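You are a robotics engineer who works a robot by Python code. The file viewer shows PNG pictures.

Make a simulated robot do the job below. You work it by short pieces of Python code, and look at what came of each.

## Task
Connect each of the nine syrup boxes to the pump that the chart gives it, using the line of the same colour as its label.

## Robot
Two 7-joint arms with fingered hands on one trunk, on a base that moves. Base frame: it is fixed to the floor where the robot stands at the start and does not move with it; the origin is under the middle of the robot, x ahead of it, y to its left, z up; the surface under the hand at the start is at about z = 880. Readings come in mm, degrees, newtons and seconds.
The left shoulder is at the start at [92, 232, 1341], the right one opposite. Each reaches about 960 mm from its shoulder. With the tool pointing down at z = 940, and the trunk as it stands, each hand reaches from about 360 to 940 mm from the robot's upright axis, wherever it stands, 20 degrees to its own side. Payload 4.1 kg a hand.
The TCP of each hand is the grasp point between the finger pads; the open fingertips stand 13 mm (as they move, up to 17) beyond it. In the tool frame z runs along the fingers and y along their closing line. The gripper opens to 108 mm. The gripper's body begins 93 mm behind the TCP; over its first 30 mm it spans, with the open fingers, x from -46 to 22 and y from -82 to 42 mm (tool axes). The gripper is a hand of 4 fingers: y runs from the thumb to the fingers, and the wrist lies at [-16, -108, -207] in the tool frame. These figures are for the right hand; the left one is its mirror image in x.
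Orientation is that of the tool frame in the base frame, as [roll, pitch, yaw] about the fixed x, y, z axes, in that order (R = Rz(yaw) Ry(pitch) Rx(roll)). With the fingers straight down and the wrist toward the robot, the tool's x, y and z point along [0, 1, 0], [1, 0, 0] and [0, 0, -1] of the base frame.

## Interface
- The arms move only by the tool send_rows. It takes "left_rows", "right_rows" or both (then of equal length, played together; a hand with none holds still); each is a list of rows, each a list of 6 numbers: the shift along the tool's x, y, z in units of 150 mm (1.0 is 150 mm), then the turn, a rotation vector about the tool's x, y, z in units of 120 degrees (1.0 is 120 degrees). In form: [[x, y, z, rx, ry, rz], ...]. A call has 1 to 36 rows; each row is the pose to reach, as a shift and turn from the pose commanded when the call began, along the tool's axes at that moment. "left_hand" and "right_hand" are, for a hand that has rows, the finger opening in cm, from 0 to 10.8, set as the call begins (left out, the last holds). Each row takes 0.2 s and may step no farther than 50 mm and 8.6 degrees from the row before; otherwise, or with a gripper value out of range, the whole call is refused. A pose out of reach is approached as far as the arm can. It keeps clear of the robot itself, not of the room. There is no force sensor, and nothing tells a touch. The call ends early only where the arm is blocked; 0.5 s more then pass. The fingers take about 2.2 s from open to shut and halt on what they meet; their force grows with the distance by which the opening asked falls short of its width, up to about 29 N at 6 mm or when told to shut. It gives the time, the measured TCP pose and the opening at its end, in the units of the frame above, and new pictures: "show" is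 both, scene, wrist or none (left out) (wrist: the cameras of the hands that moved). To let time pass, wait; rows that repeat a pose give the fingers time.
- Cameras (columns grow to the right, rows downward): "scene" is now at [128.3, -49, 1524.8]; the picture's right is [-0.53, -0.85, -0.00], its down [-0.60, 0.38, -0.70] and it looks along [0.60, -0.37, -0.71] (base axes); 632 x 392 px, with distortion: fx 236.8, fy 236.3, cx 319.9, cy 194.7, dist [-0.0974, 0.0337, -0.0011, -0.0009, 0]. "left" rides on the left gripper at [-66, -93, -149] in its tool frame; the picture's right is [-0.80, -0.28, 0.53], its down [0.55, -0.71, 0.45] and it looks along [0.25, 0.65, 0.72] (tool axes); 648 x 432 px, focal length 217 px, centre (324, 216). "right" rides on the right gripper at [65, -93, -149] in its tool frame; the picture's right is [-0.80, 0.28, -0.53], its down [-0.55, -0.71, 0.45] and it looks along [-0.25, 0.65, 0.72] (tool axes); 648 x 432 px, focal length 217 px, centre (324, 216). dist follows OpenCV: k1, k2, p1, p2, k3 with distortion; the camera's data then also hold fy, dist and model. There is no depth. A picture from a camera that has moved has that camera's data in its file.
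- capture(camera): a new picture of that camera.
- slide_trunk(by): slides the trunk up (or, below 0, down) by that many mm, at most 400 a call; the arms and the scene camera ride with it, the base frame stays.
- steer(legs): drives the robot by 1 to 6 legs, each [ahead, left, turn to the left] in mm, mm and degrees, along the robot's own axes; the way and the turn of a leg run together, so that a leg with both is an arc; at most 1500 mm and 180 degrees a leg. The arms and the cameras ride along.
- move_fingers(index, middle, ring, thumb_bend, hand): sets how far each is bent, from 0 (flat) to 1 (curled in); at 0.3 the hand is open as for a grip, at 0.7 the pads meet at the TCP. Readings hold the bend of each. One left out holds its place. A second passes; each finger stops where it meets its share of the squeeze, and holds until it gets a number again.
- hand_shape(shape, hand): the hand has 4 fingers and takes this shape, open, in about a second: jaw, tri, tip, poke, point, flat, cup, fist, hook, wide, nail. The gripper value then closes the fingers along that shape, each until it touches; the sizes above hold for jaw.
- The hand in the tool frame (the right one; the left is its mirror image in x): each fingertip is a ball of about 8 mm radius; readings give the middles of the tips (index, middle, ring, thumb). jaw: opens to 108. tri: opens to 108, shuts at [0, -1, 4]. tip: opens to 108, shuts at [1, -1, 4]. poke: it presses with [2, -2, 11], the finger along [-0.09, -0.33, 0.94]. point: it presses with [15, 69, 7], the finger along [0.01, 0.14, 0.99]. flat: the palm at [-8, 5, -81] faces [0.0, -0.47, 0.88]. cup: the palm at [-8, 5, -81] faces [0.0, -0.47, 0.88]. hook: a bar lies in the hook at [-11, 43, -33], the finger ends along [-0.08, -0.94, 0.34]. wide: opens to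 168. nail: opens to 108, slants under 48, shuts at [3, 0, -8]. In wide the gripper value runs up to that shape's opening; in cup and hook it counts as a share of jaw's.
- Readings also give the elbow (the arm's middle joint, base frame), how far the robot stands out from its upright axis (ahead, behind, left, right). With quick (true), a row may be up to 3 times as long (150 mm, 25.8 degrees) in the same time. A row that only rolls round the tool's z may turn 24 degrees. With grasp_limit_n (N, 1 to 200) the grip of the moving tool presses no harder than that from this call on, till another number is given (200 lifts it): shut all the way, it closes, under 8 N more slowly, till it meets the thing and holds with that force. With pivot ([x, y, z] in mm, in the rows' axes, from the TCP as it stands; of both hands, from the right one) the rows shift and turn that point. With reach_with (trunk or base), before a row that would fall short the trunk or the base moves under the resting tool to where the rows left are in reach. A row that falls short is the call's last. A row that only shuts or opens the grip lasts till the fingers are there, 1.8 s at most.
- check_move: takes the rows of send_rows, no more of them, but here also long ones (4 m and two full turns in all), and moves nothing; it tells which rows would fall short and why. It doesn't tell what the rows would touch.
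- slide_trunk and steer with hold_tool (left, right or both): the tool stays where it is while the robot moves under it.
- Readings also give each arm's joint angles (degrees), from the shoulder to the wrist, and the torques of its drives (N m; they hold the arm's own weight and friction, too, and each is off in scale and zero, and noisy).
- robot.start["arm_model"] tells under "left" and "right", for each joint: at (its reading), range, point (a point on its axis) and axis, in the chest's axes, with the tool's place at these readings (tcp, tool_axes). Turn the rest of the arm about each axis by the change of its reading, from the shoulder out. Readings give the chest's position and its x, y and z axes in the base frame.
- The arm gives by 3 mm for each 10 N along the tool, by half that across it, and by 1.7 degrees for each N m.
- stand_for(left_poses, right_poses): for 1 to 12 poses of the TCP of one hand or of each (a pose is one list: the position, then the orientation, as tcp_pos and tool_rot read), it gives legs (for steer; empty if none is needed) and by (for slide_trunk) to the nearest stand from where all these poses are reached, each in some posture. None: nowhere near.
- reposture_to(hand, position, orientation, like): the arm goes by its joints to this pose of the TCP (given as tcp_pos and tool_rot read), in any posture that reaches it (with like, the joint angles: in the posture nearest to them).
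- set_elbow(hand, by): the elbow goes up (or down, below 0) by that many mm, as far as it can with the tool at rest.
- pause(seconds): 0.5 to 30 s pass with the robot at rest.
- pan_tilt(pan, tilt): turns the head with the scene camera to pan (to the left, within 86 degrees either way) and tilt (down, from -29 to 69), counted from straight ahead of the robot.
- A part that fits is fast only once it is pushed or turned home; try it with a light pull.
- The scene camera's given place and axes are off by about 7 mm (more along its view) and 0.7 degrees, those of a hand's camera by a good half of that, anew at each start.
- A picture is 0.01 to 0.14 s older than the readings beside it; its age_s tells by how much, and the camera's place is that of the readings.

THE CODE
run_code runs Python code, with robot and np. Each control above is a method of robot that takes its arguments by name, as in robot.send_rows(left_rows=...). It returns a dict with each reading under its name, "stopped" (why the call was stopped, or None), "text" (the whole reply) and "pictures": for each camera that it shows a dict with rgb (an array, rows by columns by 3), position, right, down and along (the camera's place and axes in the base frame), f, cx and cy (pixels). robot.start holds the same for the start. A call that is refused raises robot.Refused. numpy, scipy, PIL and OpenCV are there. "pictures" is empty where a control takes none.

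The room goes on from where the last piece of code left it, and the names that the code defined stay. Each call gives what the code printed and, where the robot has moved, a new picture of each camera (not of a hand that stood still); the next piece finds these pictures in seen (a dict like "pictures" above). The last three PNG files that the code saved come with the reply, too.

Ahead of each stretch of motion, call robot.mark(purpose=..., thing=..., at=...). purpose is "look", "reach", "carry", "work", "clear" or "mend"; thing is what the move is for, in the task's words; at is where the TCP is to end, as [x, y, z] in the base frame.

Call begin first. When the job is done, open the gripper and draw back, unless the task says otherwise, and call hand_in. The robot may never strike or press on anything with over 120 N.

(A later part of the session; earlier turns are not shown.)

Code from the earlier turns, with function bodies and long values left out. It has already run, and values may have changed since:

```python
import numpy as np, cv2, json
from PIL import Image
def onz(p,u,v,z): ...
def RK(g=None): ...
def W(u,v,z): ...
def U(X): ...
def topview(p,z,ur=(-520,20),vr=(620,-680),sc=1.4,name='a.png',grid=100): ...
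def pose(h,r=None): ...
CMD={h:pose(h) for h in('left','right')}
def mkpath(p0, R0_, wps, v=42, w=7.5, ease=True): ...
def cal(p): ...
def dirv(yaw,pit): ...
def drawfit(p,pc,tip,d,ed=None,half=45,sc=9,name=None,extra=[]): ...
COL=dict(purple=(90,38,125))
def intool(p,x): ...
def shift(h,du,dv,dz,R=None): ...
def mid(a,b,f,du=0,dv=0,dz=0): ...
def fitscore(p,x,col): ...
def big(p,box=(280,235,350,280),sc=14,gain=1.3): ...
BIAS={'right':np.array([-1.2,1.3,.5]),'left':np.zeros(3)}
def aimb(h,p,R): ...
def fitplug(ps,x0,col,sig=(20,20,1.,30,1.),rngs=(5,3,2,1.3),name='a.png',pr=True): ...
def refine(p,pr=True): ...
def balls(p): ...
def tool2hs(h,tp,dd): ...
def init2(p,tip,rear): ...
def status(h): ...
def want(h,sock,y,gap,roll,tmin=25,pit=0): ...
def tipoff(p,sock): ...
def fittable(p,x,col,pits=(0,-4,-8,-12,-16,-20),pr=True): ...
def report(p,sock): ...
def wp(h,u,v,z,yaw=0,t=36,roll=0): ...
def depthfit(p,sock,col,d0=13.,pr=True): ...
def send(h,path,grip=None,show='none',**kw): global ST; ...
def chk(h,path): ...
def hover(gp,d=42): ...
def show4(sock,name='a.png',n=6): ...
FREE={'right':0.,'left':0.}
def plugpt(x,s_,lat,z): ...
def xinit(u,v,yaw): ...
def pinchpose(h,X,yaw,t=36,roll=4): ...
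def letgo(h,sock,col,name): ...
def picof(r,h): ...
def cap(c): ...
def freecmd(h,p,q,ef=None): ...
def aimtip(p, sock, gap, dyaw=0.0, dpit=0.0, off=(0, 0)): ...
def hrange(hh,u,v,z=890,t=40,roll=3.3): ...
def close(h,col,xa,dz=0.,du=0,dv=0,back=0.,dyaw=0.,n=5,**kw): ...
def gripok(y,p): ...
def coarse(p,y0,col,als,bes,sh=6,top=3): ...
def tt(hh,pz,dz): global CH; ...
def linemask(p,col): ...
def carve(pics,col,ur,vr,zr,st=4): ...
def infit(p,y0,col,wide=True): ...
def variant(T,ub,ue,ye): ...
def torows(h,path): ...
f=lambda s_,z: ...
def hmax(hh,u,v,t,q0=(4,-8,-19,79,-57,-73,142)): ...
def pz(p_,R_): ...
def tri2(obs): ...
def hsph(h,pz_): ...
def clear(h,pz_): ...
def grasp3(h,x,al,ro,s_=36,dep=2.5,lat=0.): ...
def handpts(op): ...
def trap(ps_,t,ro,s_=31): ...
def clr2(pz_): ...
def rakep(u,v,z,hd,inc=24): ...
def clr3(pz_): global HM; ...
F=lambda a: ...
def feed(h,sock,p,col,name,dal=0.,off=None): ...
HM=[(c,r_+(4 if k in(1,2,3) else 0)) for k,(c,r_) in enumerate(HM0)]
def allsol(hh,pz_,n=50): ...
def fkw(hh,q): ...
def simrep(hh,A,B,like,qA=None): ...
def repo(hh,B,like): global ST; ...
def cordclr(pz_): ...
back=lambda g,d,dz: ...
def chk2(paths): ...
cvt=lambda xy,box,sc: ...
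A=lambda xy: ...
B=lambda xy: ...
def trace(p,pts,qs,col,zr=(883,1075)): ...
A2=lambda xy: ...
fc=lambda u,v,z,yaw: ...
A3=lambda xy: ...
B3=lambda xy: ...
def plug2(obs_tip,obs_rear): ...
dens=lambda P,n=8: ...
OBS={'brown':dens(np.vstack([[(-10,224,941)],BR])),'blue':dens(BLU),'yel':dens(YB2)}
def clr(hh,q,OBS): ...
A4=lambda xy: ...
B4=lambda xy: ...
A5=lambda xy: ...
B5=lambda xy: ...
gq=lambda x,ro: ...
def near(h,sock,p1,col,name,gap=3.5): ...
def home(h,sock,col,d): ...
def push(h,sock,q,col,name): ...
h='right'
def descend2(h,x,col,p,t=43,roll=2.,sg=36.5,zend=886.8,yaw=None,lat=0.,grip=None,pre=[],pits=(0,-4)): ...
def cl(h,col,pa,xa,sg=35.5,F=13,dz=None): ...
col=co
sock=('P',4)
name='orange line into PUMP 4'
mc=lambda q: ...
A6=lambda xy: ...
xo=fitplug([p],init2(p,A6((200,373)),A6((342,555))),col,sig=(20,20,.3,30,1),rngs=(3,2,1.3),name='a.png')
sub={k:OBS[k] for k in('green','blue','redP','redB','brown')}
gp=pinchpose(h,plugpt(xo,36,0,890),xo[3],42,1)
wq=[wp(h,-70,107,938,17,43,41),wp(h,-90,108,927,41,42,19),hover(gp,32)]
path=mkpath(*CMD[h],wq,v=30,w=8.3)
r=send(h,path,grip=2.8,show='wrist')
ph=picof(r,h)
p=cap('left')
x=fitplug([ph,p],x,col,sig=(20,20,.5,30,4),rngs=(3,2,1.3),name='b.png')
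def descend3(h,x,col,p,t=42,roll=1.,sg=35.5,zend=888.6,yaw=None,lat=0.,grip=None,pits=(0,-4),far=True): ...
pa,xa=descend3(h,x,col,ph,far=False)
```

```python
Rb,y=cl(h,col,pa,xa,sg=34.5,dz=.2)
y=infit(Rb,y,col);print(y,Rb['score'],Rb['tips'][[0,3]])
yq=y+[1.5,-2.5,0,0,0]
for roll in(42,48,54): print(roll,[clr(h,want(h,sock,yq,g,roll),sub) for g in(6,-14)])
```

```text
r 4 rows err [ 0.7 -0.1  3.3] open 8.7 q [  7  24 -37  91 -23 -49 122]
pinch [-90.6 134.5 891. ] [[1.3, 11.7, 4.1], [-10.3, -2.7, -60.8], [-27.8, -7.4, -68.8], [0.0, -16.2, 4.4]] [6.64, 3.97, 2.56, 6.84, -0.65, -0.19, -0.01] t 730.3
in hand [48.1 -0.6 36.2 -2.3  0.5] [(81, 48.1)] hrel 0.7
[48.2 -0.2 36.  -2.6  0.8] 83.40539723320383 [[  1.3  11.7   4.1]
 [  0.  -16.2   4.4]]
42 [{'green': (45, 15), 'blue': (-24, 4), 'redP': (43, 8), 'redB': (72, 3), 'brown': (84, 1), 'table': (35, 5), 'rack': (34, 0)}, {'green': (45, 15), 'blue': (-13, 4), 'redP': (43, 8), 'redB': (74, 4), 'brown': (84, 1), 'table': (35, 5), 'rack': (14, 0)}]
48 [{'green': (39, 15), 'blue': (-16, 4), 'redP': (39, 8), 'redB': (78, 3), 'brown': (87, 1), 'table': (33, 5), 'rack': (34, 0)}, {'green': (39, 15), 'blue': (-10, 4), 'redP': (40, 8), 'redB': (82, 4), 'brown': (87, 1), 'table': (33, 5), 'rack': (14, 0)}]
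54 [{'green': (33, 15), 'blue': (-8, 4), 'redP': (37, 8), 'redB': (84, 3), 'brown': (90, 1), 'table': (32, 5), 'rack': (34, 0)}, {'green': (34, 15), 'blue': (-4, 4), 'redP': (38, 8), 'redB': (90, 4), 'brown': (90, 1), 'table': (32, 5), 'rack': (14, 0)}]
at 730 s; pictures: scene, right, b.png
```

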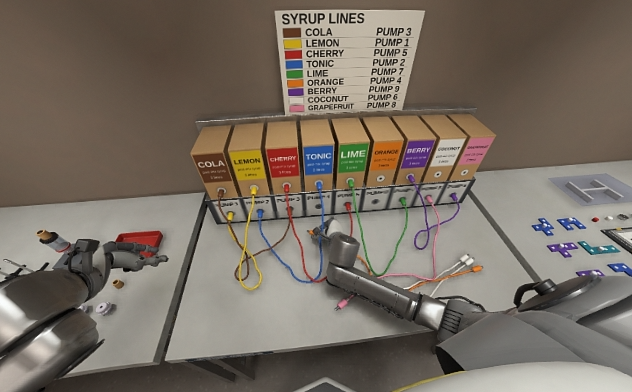

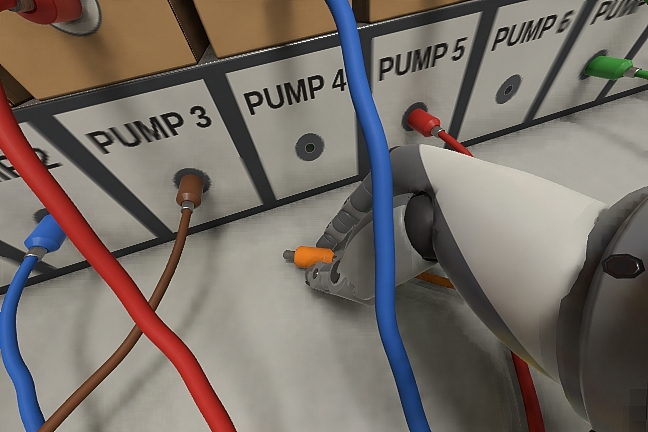

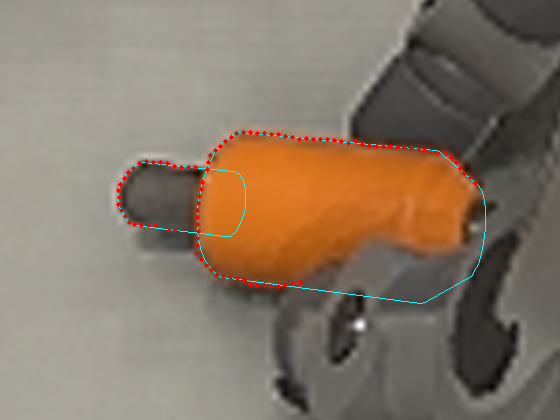

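```python
roll=52;BIAS['right']=np.array([1.6,-1.2,-.5])
w2=[shift(h,-2,-5,14),wp(h,-86,112,927,37,46,19),wp(h,-68,108,938,15,48,39)]
pre=aimb(h,*want(h,sock,yq,7,roll));path=mkpath(*CMD[h],w2+[pre],v=40,w=8.3);print([mc(q) for q in path])
if chk(h,path):
    robot.mark(purpose='carry',thing=name,at=list(map(float,pre[0])))
    r=send(h,path,show='wrist');p1=picof(r,h);refine(p1);FREE[h]=((pose(h)[0]-CMD[h][0])@RK()[1])[0]*.7;y2=infit(p1,yq,col);PICS=[p1];report(p1,sock);print(p1['tips'][[0,3]])
    o,an=tipoff(p1,sock)
    if p1['score']>60 and np.abs(o[1:]).max()<6:
        q=p1 if (np.abs(o[1:]).max()<1.6 and np.abs(an).max()<4) else near(h,sock,p1,col,name)
        robot.mark(purpose='work',thing=name,at=list(map(float,aimtip(q,sock,-14)[0])))
        if q['score']>60 and np.abs(tipoff(q,sock)[0][1:]).max()<3: print(push(h,sock,q,col,name))
    show4(sock)
```

```text
[-2, 1, -3, -3, -3, -1, 1, 4, 0, -7, -11, -12]
12 every row is in reach
r 12 rows err [-0.9  0.2  1.5] open 6.4 q [ 10   2 -11  94 -13 -72 159]
sockets P4 v [0.09, 0.28, -0.03, -0.02, 0.01, -0.01]
t 733.1 y [47.5 -3.1 36.4 -2.2 -0.1] score [(81, 47.5)] tip off [-8.1  0.1  0.7] [-1.5  1.8]
[[  1.4  12.3   4.8]
 [  0.8 -16.8   4.3]]
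r 5 rows err [-2.4 -1.9  0.6] open 6.9 q [ 12   2 -10  92 -12 -71 159]
   depth ('P', 4) [ 4.8 -0.2 -0.1 -1.4  0.3] sd 0.57 score 63
   torq6 1.53
r 3 rows err [-9.4 -1.4  0.3] open 6.0 q [ 14   2 -10  89 -11 -70 158]
   depth ('P', 4) [14.1  0.1  0.1 -0.5  0.1] sd 0.43 score 59
   torq6 3.55
r 2 rows err [2.4 0.8 2.3] open 5.6 q [ 13   3 -10  90 -12 -71 159]
   depth ('P', 4) [14.  -0.1  0.  -1.6  0.2] sd 0.44 score 64
   torq6 0.93
True
at 737 s; pictures: scene, right, a.png
```

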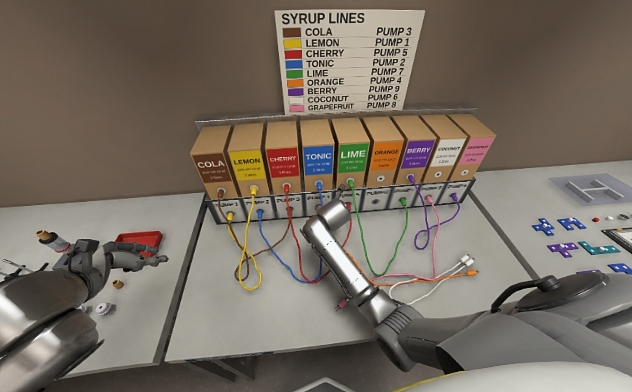

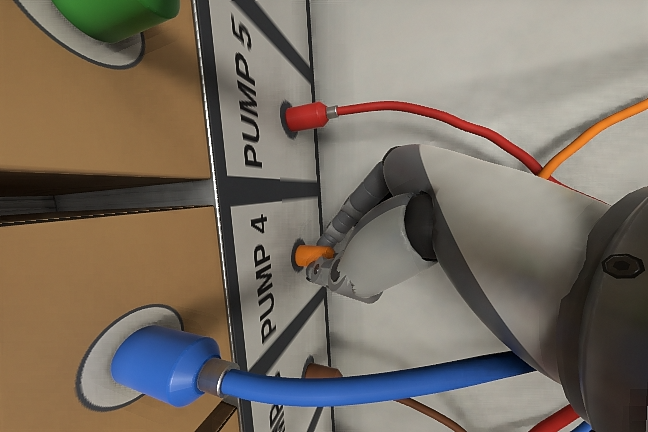

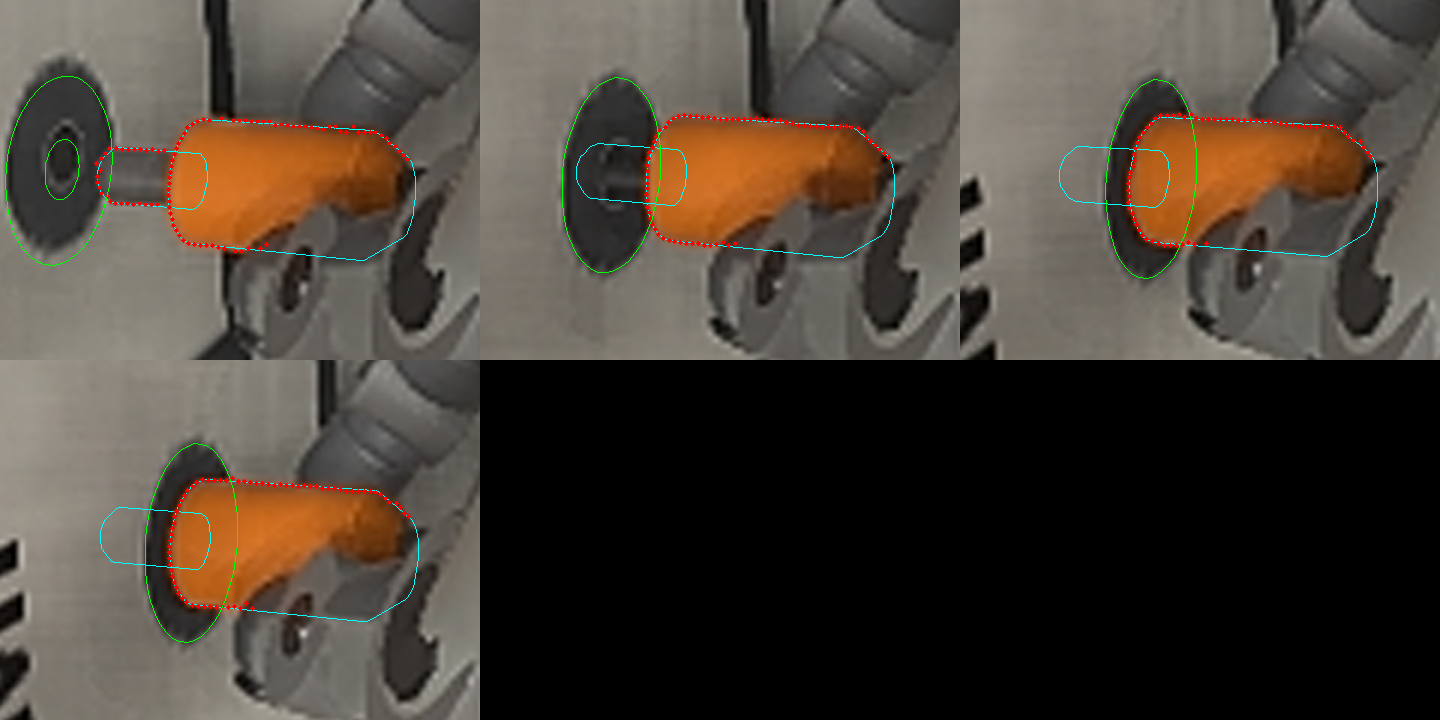

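```python
p,d=letgo(h,sock,col,name)
depthfit(p,('P',5),COL['red']);depthfit(p,('B',4),COL['blue'])
ps=cap('scene');refine(ps);topview(cal(ps),886,ur=(-520,20),vr=(200,-620),sc=2,name='b.png')
```

```text
r 5 rows err [ 0.2 -1.2  3.7] open 33.1 q [ 12   4  -9  96 -10 -74 157]
   depth ('P', 4) [13.5 -0.  -0.2  0.1 -0.5] sd 0.43 score 48
   depth ('P', 5) [13.5 -0.  -0.5 -0.1 -0.5] sd 0.41 score 77
   depth ('B', 4) [13.3  0.1  0.5  1.9 -0.8] sd 0.28 score 124
sockets P6 B6 B8 B9 v [0.02, 0.0, 0.05, -0.01, -0.01, -0.02]
at 739 s; pictures: scene, right, c.png, b.png
```

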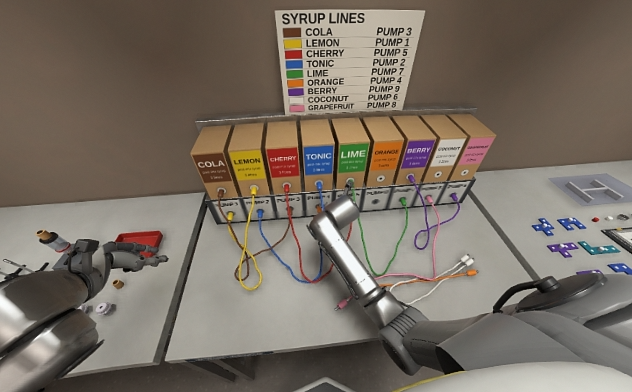

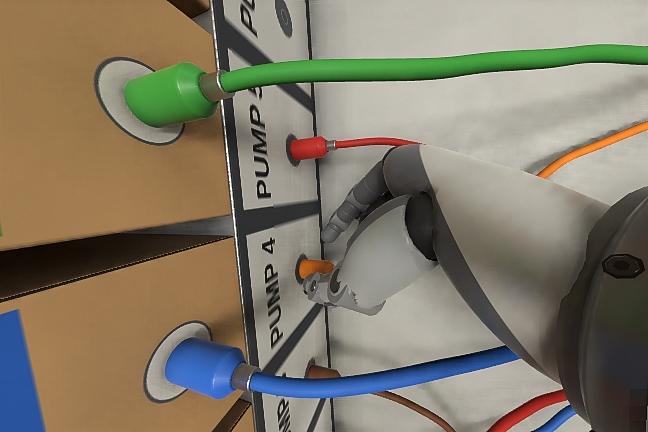

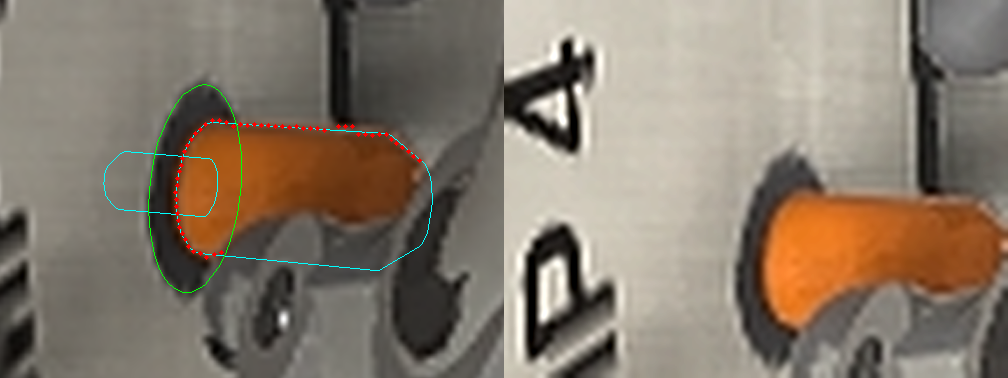

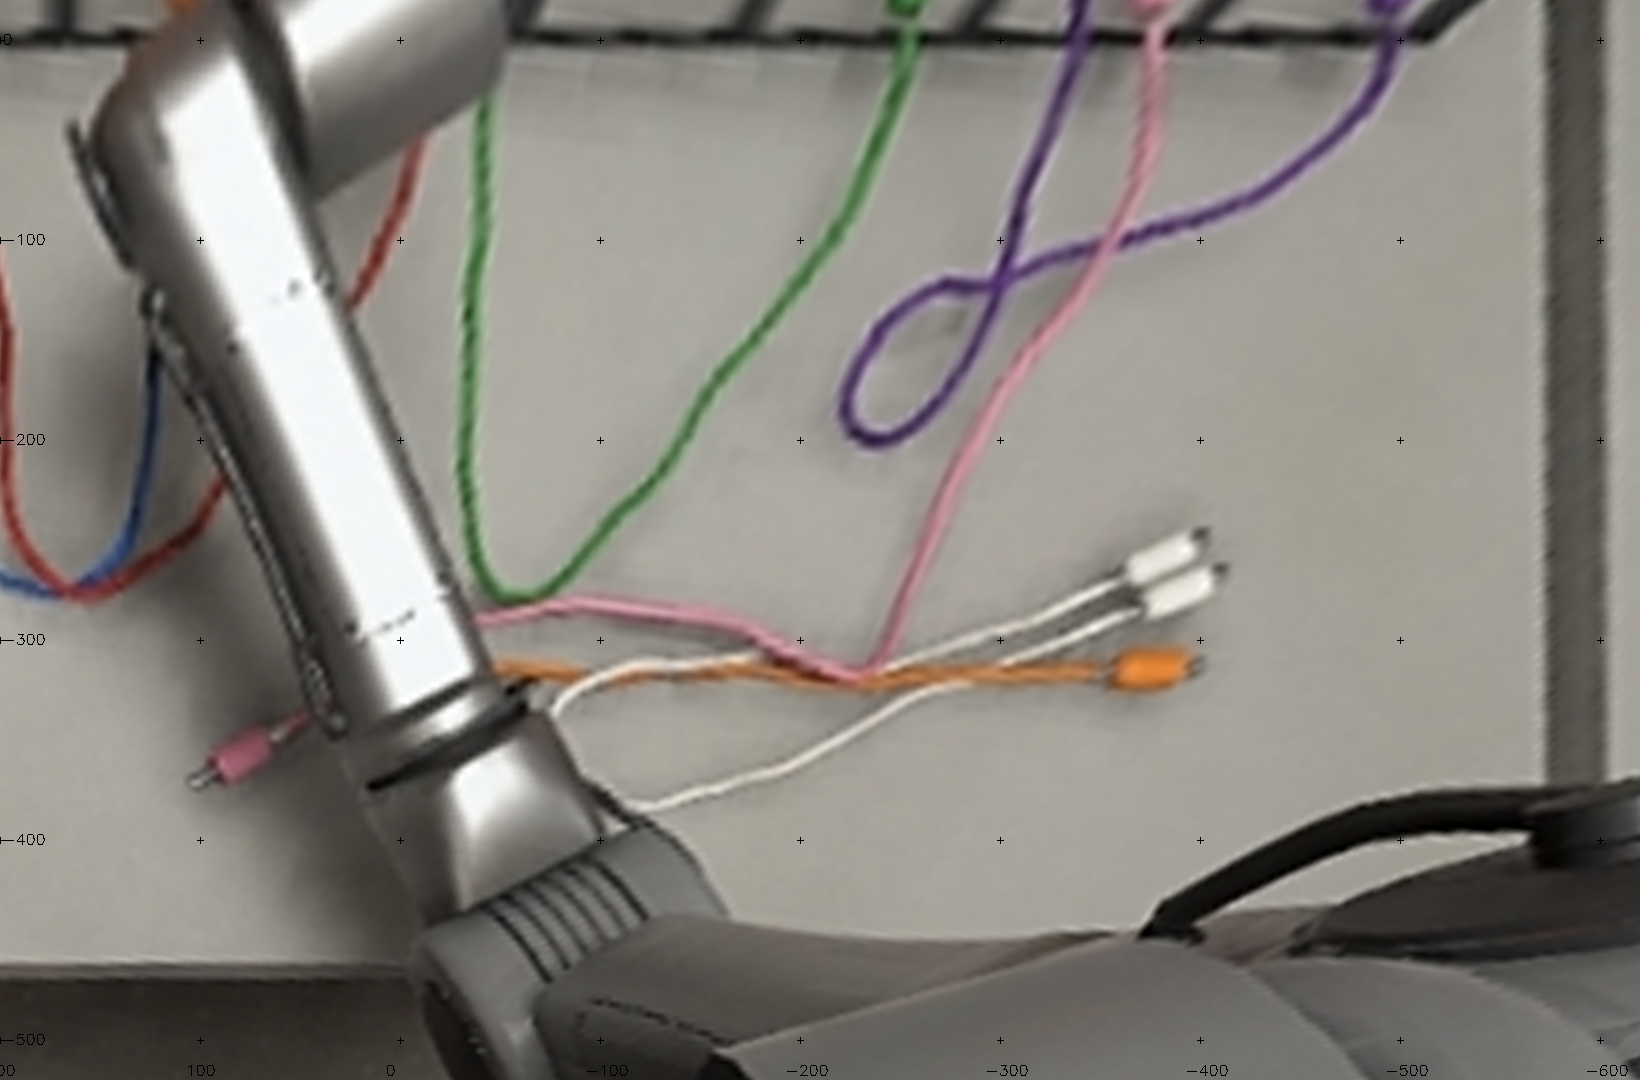

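```python
for hh in('right','left'):
    print(hh,'white',hrange(hh,-270,-375,t=42,roll=1),'orange',hrange(hh,-313,-365,t=42,roll=1),'pink',hrange(hh,-355,75,t=42,roll=1))
    for sk in[('P',6),('B',6),('B',8),('B',9)]:
        print(' ',sk,[f"{ro}:"+tt(hh,want(hh,sk,np.array([41,0,36,0,.5]),-14,ro),0) for ro in((30,45,60) if sk[0]=='P' else(60,75,90,105))])
```

```text
right white [-90, 120] orange [-100, 150] pink [-30, 210]
  ('P', 6) ['30:[ 17  -3  27  91 -19 -71 107] e0 m20', '45:[ 18   0  31  92  -2 -76 106] e0 m23', '60:[ 16   6  32  92  17 -79 110] e0 m29']
  ('B', 6) ['60:[ 23   6  36 105  13 -98 112] e0 m17', '75:[ 14  17  29 104  39 -91 128] e0 m24', '90:[  9  24  26 100  60 -81 134] e0 m34', '105:[  6  28  24  94  79 -72 134] e0 m38']
  ('B', 8) ['60:[ 13  36  37  84  44 -88 109] e0 m27', '75:[  9  44  32  76  67 -82 113] e0 m33', '90:[ 10  48  32  64  83 -82 110] e0 m33', '105:[ 16  48  36  48  91 -88 105] e0 m27']
  ('B', 9) ['60:[ 17  49  39  58  51 -83  94] e0 m32', '75:[ 24  56  38  37  64 -85  88] e0 m30', '90:[ 37  66  18  13  87 -88  74] e186 m11', '105:[  58   73   17    4   78 -103   58] e108 m2']
left white [None, None] orange [None, None] pink [-190, -20]
  ('P', 6) ['30:[  69  -21 -131    4   90  -62  157] e315 m2', '45:[  82  -19 -129   36   85  -46  170] e322 m2', '60:[  69  -21 -125    7   96  -35  158] e253 m2']
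  ('B', 6) ['60:[ 67 -21 -41  26  11 -57 170] e274 m2', '75:[ 57 -21 -35  35   8 -49 170] e242 m2', '90:[ 53 -21 -34  37  18 -37 170] e203 m2', '105:[ 51 -21 -32  36  38 -26 160] e181 m2']
  ('B', 8) ['60:[  87  -21 -109   21   87  -46  170] e520 m2', '75:[  79  -21 -102    4   99  -39  151] e406 m2', '90:[  78  -21 -111    7  107  -23  142] e423 m2', '105:[  84  -21 -125   19   88   -8  170] e474 m2']
  ('B', 9) ['60:[  92  -16 -109   36   87  -52  170] e613 m2', '75:[  75  -21 -103    9   98  -40  156] e651 m2', '90:[  73  -21 -109    4  112  -26  133] e506 m2', '105:[  88  -21 -136   28   82  -10  170] e602 m2']
at 739 s; pictures: none, as the robot has not moved
```

```python
look=wp(h,-290,-290,1040,-45,42,4)
path=mkpath(*CMD[h],[wp(h,-95,86,965,0,47,52),wp(h,-160,78,990,0,45,50),wp(h,-240,60,1030,0,43,42),wp(h,-290,-90,1070,-18,42,22),look],v=46,w=8.3);print([mc(q) for q in path])
if chk(h,path):
    robot.mark(purpose='reach',thing='white line, left end',at=list(map(float,W(-265,-372,890))))
    r=send(h,path,grip=2.7,show='both');ph=picof(r,h);refine(ph);status(h);ps=cap('scene');refine(ps)
    Image.fromarray(ph['rgb']).resize((1296,864),Image.LANCZOS).save('a.png');topview(cal(ps),886,ur=(-520,20),vr=(200,-620),sc=2,name='b.png')
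```

```text
[11, 9, 11, 22, 43, 70, 83, 100, 123, 141, 165, 168, 161, 154, 149]
15 every row is in reach
r 15 rows err [-1.4 -2.7  0.7] open 26.6 q [ -10   12    8  121  -41 -114  140]
sockets  v 0
pinch [-291.4 -292.7 1040.8] [[-0.2, 20.4, 4.2], [-9.3, -4.4, -50.9], [-26.4, -8.9, -60.0], [-0.5, -22.2, 2.6]] [3.19, 5.15, 0.79, 7.01, -0.98, 0.05, 0.14] t 742.7
sockets P6 B6 B8 B9 v [0.02, 0.01, -0.01, -0.01, 0.01, -0.01]
at 743 s; pictures: scene, right, a.png, b.png
```

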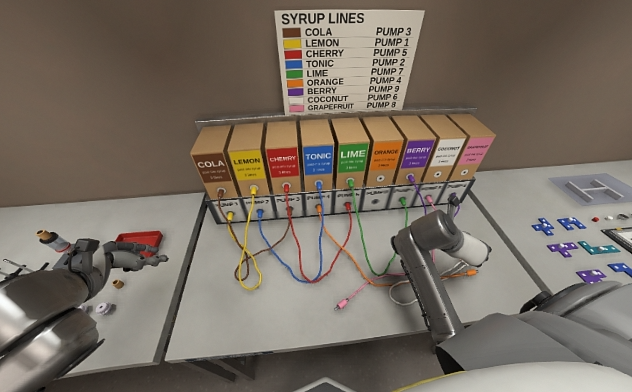

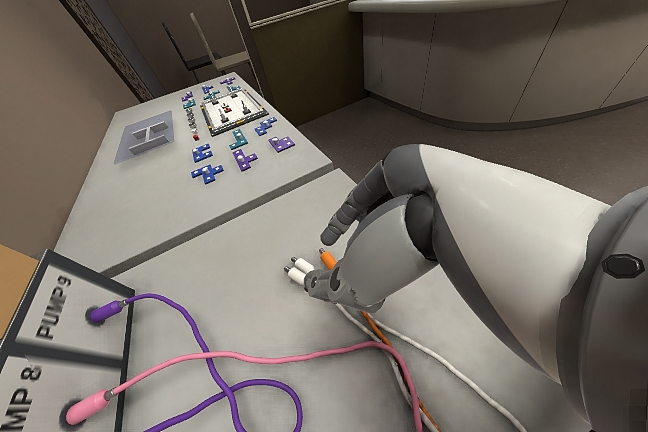

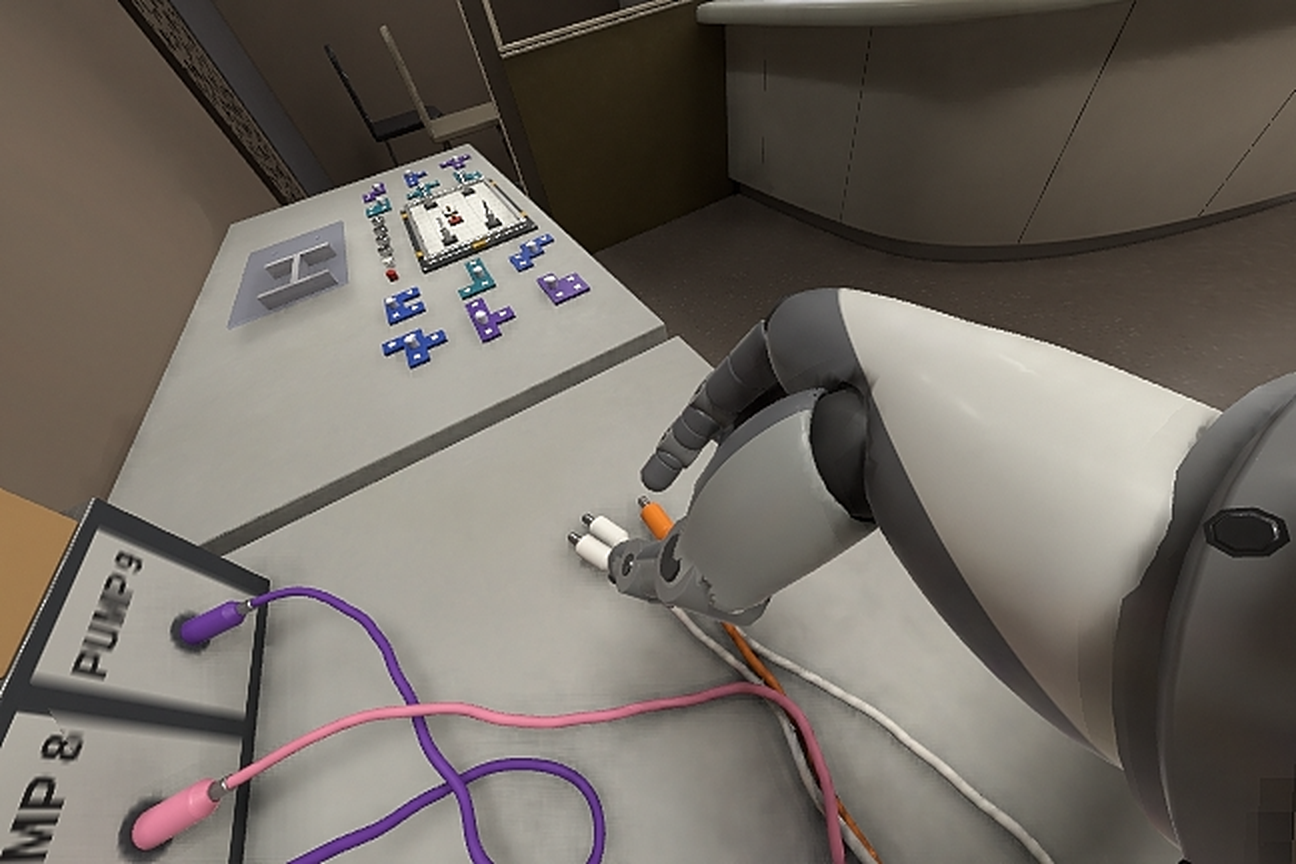

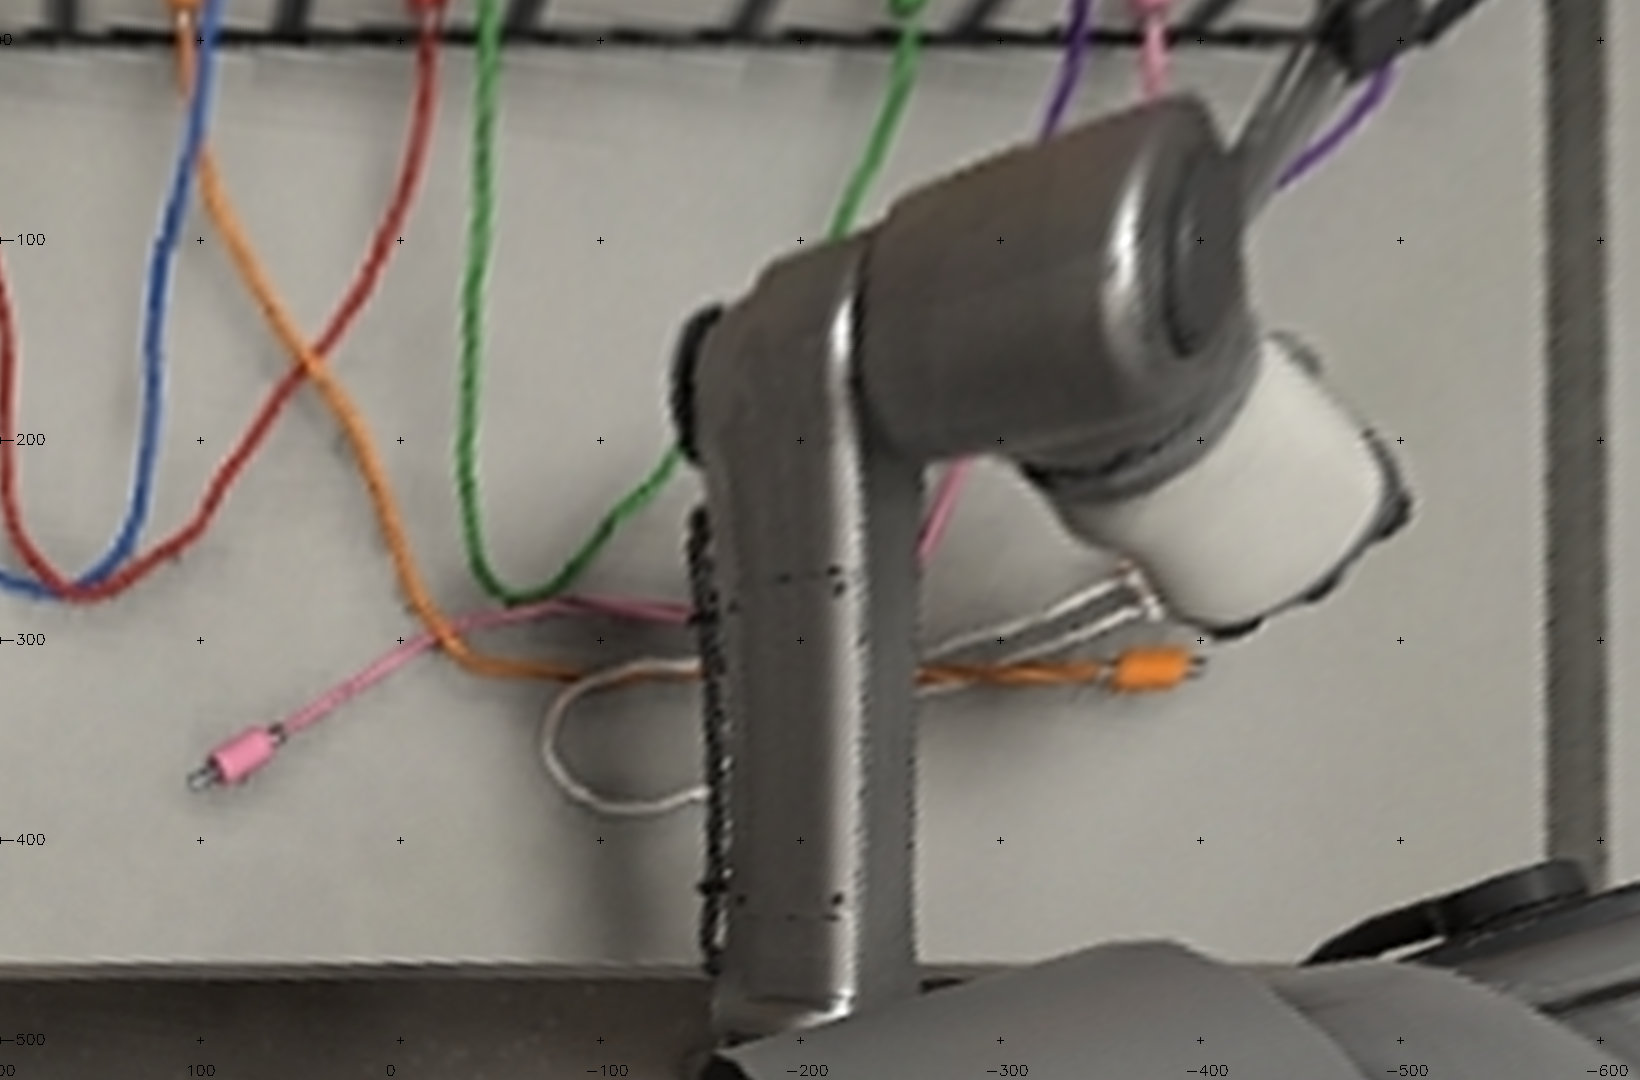

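```python
col=None
xl=fitplug([ph],init2(ph,(284.5,267.5),(306,285)),None,sig=(20,20,.3,30,1),rngs=(3,2,1.3),name=None);xw=fitplug([ph],init2(ph,(292,257.5),(316,273)),None,sig=(20,20,.3,30,1),rngs=(3,2,1.3),name=None)
xl0=xinit(-247,-403,-62)
gp=pinchpose(h,plugpt(xl0,58,12,890),-62,42,1)
path=mkpath(*CMD[h],[hover(gp,42)],v=36,w=7)
if chk(h,path):
    r=send(h,path,grip=2.7,show='wrist');ph=picof(r,h);refine(ph);status(h)
    Image.fromarray(big(ph,(200,190,420,340),5,1.1)).save('a.png')
```

```text
plug [-252.  -401.6  889.7  -69.4    0.2] med 0.28 n 50
plug [-266.6 -410.   889.7  -67.7   -0.2] med 0.08 n 60
6 every row is in reach
r 6 rows err [-0.8 -0.1 -1.1] open 26.6 q [  -2    8   14   92  -43 -108  159]
sockets  v 0
pinch [-278.  -321.7  920.2] [[-0.2, 20.4, 4.2], [-9.3, -4.4, -50.9], [-26.4, -8.9, -60.0], [-0.5, -22.2, 2.6]] [4.97, 5.76, -0.05, 7.68, -0.98, -0.35, 0.09] t 744.4
at 744 s; pictures: scene, right, a.png
```

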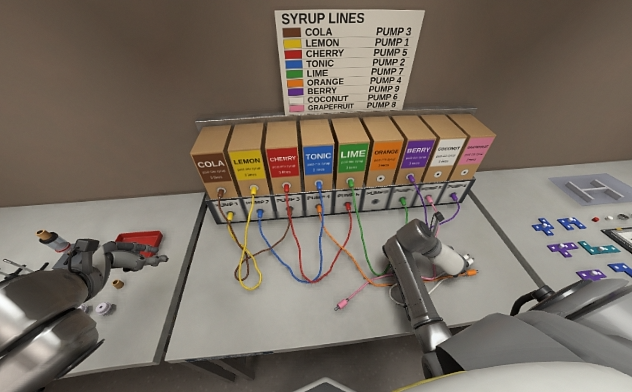

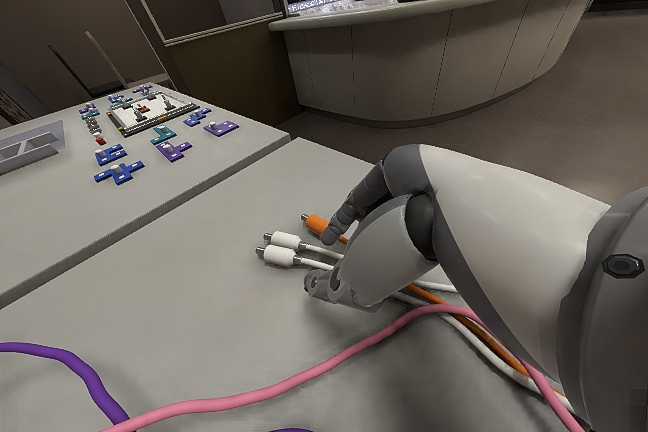

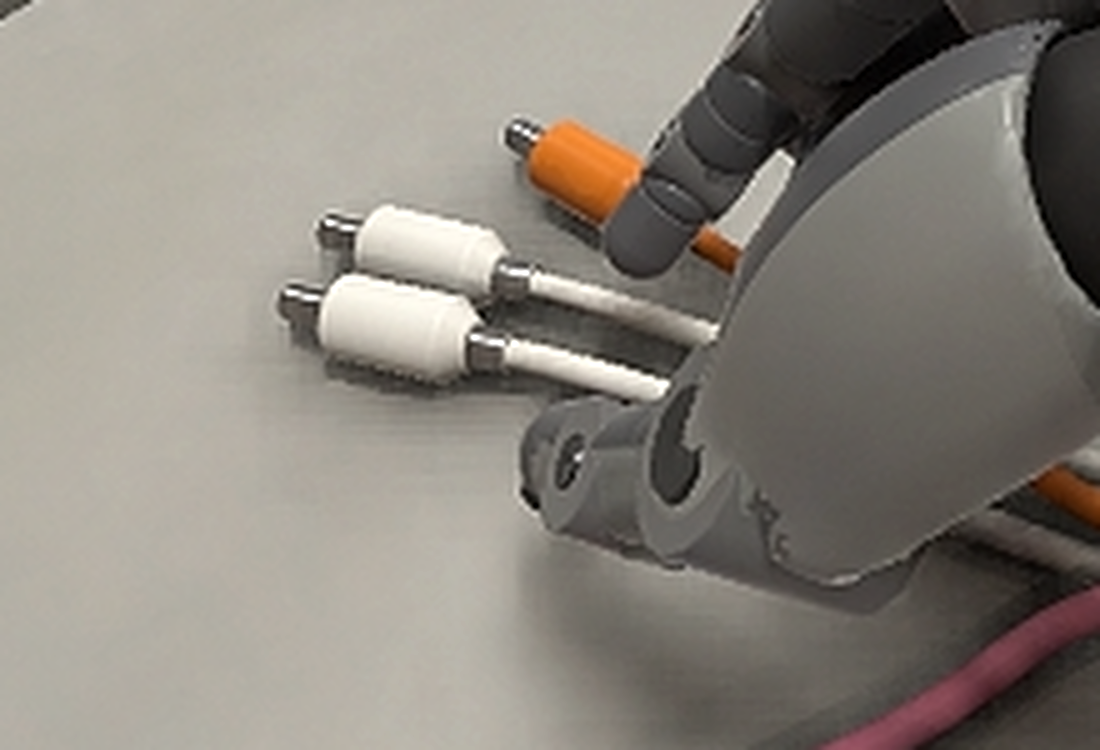

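```python
A7=lambda xy:cvt(xy,(200,190),5)
xl=fitplug([ph],init2(ph,A7((278,299)),A7((505,350))),None,sig=(20,20,.3,30,1),rngs=(3,2,1.3),name=None);xw=fitplug([ph],init2(ph,A7((318,228)),A7((530,281))),None,sig=(20,20,.3,30,1),rngs=(3,2,1.3),name=None)
xo=fitplug([ph],init2(ph,A7((507,130)),A7((690,238))),COL['orange'],sig=(20,20,.3,30,1),rngs=(3,2,1.3),name=None)
c1=U(onz(cal(ph),*A7((575,366)),888.5));c2=U(onz(cal(ph),*A7((620,303)),888.5));print(c1,c2)
dl=np.array([np.cos(np.radians(xl[3])),np.sin(np.radians(xl[3]))]);nl=np.array([-dl[1],dl[0]])
print('s,lat',[(round((xl[:2]-c[:2])@dl),round((c[:2]-xl[:2])@nl,1)) for c in(c1,c2)])
```

```text
plug [-249.2 -398.2  889.7  -64.4   -0.1] med 0.1 n 87
plug [-266.2 -408.9  889.4  -66.4    0.6] med 0.26 n 74
plug [-314.  -396.3  889.7  -87.4   -0.3] med 0.1 n 58
[-279.5 -337.6  888.5] [-295.7 -341.2  888.5]
s,lat [(68, np.float64(-1.2)), (72, np.float64(-17.4))]
at 744 s; pictures: none, as the robot has not moved
```

```python
BIAS['right']=np.array([-.6,0,-.3])
f=lambda s_,lat,z:freecmd(h,ph,pinchpose(h,plugpt(xl,s_,lat,z),xl[3],40,2))
robot.mark(purpose='work',thing='white line, left end: part it from the other white plug',at=list(map(float,f(56,37,889.5)[0])))
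path=[f(66,12.3,908),f(58,12.3,898),f(56,12.3,892),f(56,12.3,889.5),f(56,20,889.5),f(56,30,889.5),f(56,37,889.5),f(56,30,892)]
r=send(h,path,show='wrist');pa=picof(r,h);refine(pa,False);status(h)
Image.fromarray(big(pa,(200,170,420,340),5,1.1)).save('a.png')
```

```text
r 8 rows err [ 0.4 -1.5  0.1] open 27.1 q [   3   10   17   81  -40 -104  162]
pinch [-245.6 -339.5  893.3] [[-0.2, 20.4, 4.2], [-9.3, -4.4, -50.9], [-26.4, -8.9, -60.0], [-0.5, -22.2, 2.6]] [6.3, 6.03, 0.07, 7.91, -1.03, -0.27, 0.2] t 746.4
at 746 s; pictures: scene, right, a.png
```

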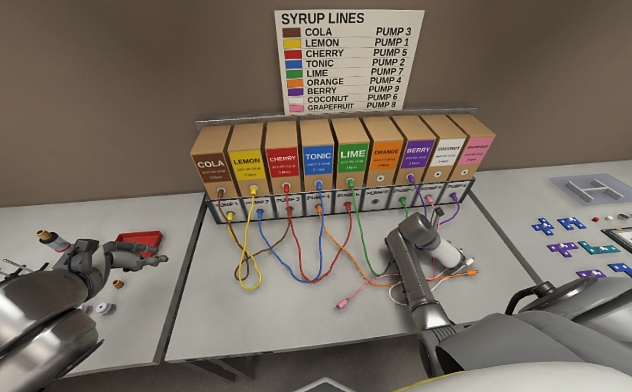

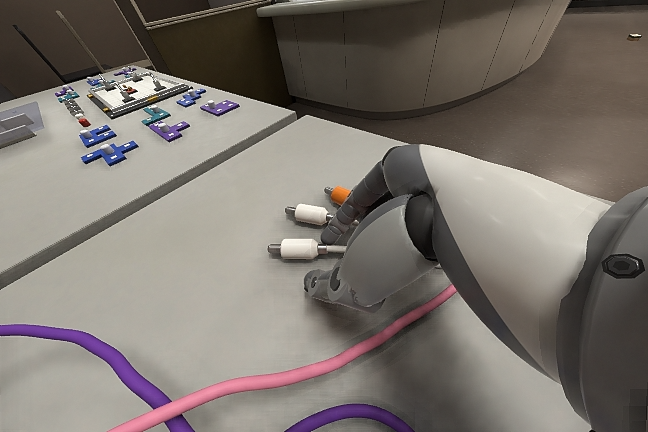

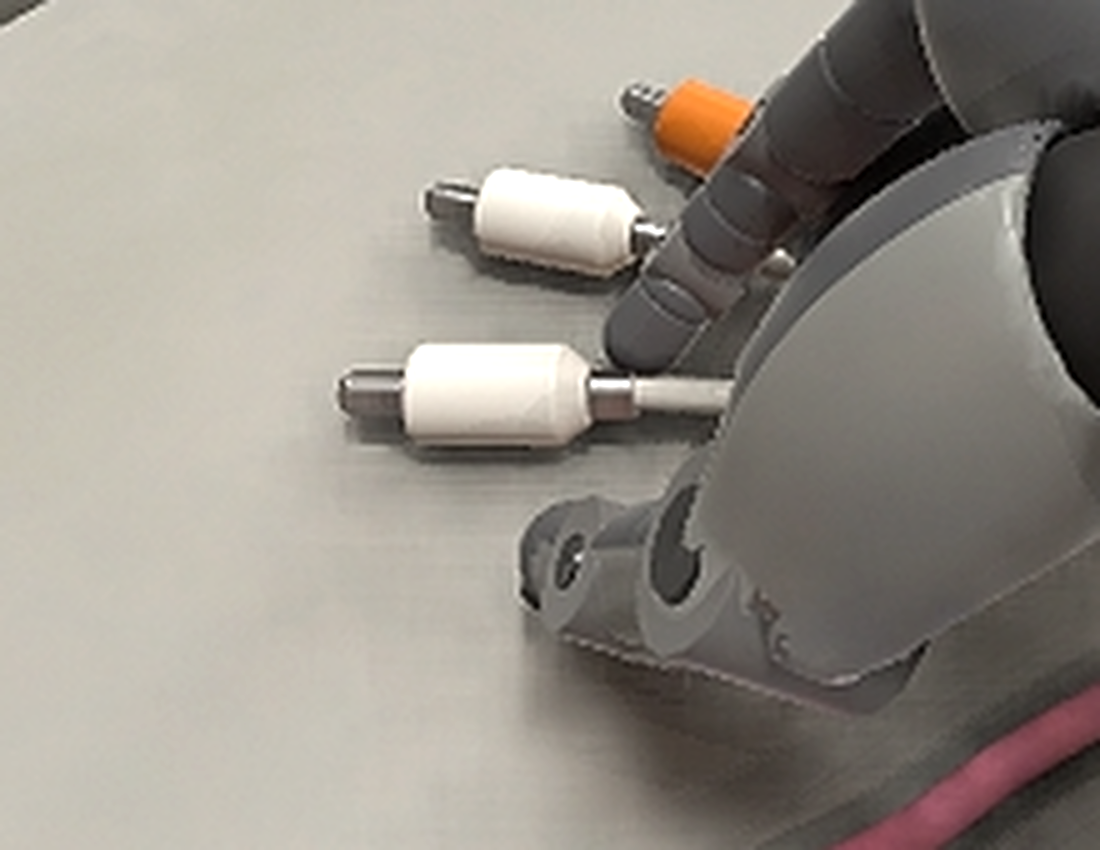

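```python
A8=lambda xy:cvt(xy,(200,170),5)
x=fitplug([pa],init2(pa,A8((338,393)),A8((636,396))),None,sig=(20,20,.3,30,1),rngs=(3,2,1.3),name=None);x=fittable(pa,x,None,pits=(0,-4));print(tool2hs(h,*intool(pa,x)))
f=lambda s_,lat,z:freecmd(h,pa,pinchpose(h,plugpt(x,s_,lat,z),x[3],42,1),ef=(0,-1,0))
robot.mark(purpose='reach',thing='white line, left end',at=list(map(float,f(35,0,889)[0])))
r=send(h,[mid(CMD[h],f(46,0,893),.6),f(43,0,892.5),f(35,0,891),f(35,0,888.6)],show='wrist');status(h)
def atplug(r,x,col,pits=(0,-4)):
    pa=picof(r,h);refine(pa,False);xa=fitplug([pa],x,col,sig=(20,20,.5,30,1),rngs=(5,4,2.5,1.3),name=None,pr=False);xa=fittable(pa,xa,col,pits=pits);pa['yy']=tool2hs(h,*intool(pa,xa));print('plug',xa,'in hand',pa['yy'])
    x1=fitplug([pa],xa,col,sig=(10,10,10,20,20),rngs=(2,1.3,1.3),name=None,pr=False);print('by size',tool2hs(h,*intool(pa,x1)))
    Image.fromarray(drawfit(pa,cal(pa),W(*xa[:3]),dirv(*xa[3:]),half=50,sc=7,extra=balls(pa))).save('a.png');return pa,xa
pa,xa=atplug(r,x,col)
```

```text
plug [-224.3 -386.7  889.7  -53.1   -0. ] med 0.1 n 121
[(0, 109), (-4, 103)]
[ 40.9 -11.5  53.9  10.2  -2.9]
r 4 rows err [ 1.8 -1.   1.8] open 27.2 q [ -3  13  14  85 -39 -96 158]
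pinch [-242.9 -359.5  890.7] [[-0.2, 20.4, 4.2], [-9.3, -4.4, -50.9], [-26.4, -8.9, -60.0], [-0.5, -22.2, 2.6]] [3.44, 5.23, 0.74, 6.56, -0.27, -0.68, -0.09] t 747.6
[(0, 90), (-4, 87)]
plug [-228.  -390.1  889.7  -53.8   -0.1] in hand [42.1  1.2 33.8  3.8 -0.8]
by size [43.2  2.  33.1  2.8  0.8]
at 748 s; pictures: scene, right, a.png
```

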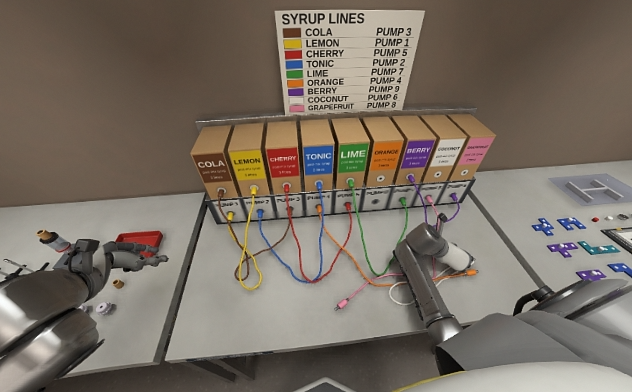

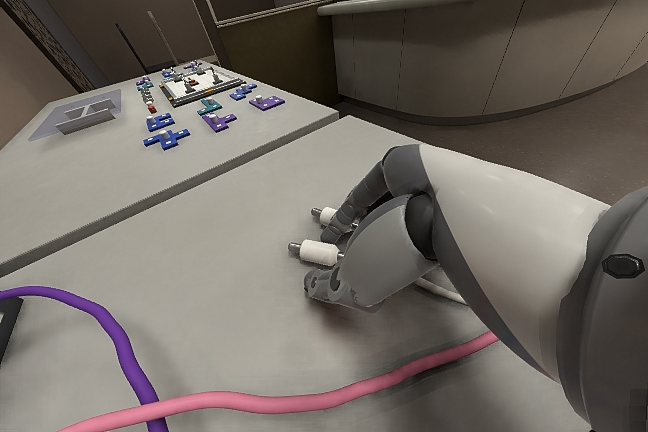

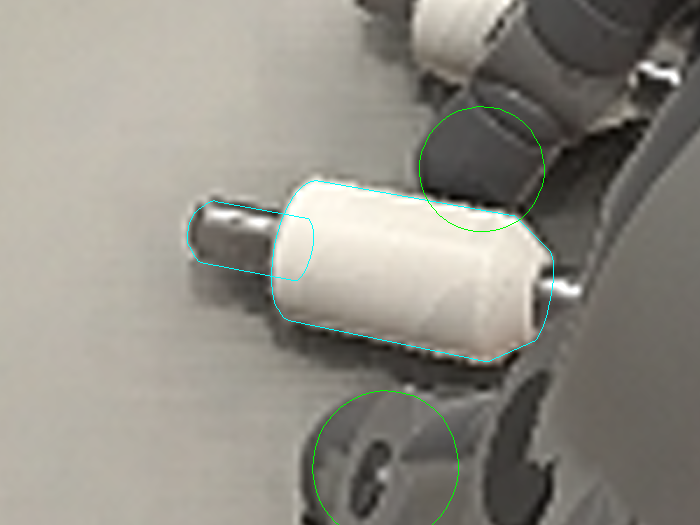

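```python
pa['yy'][3]=3.3
Rb,y=cl(h,col,pa,xa,sg=35,dz=-.8)
y=infit(Rb,y,col);print(y,Rb['score'],Rb['tips'][[0,3]])
sock=('P',6);roll=42;name='white line into PUMP 6'
OBS['green7']=dens(np.array([(-10,-224,941),(-55,-222,938),(-110,-200,920),(-170,-160,900),(-230,-120,888),(-280,-70,886)],float))
OBS['purple']=dens(np.array([(-10,-224,1061),(-60,-228,1057),(-105,-245,1030),(-140,-265,980),(-175,-270,925),(-200,-240,890),(-160,-222,890),(-128,-260,905)],float))
OBS['pink']=dens(np.array([(-10,-336,941),(-52,-335,940),(-110,-325,935),(-180,-292,918),(-250,-260,900),(-315,-230,893)],float))
sub={k:OBS[k] for k in('green','green7','purple','pink','purple9','redP')}
gq=lambda x,ro:grasp3(h,np.array(x,float),y[0],ro,y[2],y[4])
w2=[shift(h,0,2,14),gq([-210,-355,965,-48,10],6),gq([-190,-275,1040,-36,18],16),gq([-140,-165,1040,-16,18],30),gq([-75,-118,985,-4,10],39)]
yq=y+[-2,-1,0,0,0];BIAS['right']=np.array([0,-.5,.6])
pre=aimb(h,*want(h,sock,yq,10,roll));path=mkpath(*CMD[h],w2+[pre],v=45,w=8.3)
for q in path: print(U(q[0]).round(),sorted((v[0],k,v[1]) for k,v in clr(h,q,sub).items())[:2])
chk(h,path)
```

```text
r 4 rows err [ 2.1 -1.   1.5] open 11.7 q [ -3  12  14  85 -39 -95 158]
pinch [-245.8 -359.6  889.6] [[0.5, 14.4, 3.7], [-9.3, -4.5, -54.1], [-26.8, -6.3, -61.3], [0.0, -15.6, 3.8]] [2.8, 5.45, 0.66, 6.29, -0.31, -0.54, -0.12] t 748.8
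in hand [42.5  0.3 35.6 -1.5  0.3] [(87, 42.5)] hrel 0.1
[42.1  0.7 35.4 -1.8  0.6] 88.40582205837099 [[  0.5  14.4   3.7]
 [  0.  -15.6   3.8]]
[-251. -355.  908.] [(15, 'table', 5), (24, 'pink', 3)]
[-244. -342.  937.] [(37, 'pink', 2), (44, 'table', 5)]
[-233. -320.  971.] [(54, 'pink', 0), (55, 'purple', 1)]
[-228. -294. 1004.] [(65, 'purple', 0), (83, 'pink', 0)]
[-223. -263. 1028.] [(77, 'purple', 0), (102, 'pink', 5)]
[-214. -233. 1030.] [(80, 'purple', 5), (104, 'pink', 5)]
[-204. -203. 1030.] [(78, 'purple', 5), (113, 'pink', 5)]
[-190. -175. 1030.] [(82, 'purple', 5), (110, 'green7', 5)]
[-172. -153. 1030.] [(84, 'purple', 6), (101, 'green7', 5)]
[-148. -134. 1012.] [(81, 'purple', 7), (82, 'green7', 5)]
[-119. -119.  985.] [(59, 'green7', 13), (76, 'purple', 8)]
[ -85. -113.  962.] [(43, 'green7', 13), (57, 'table', 5)]
[ -60. -113.  948.] [(32, 'green7', 14), (42, 'table', 5)]
[ -48. -114.  941.] [(28, 'green7', 14), (35, 'table', 5)]
14 every row is in reach
at 749 s; pictures: scene, right, b.png
```

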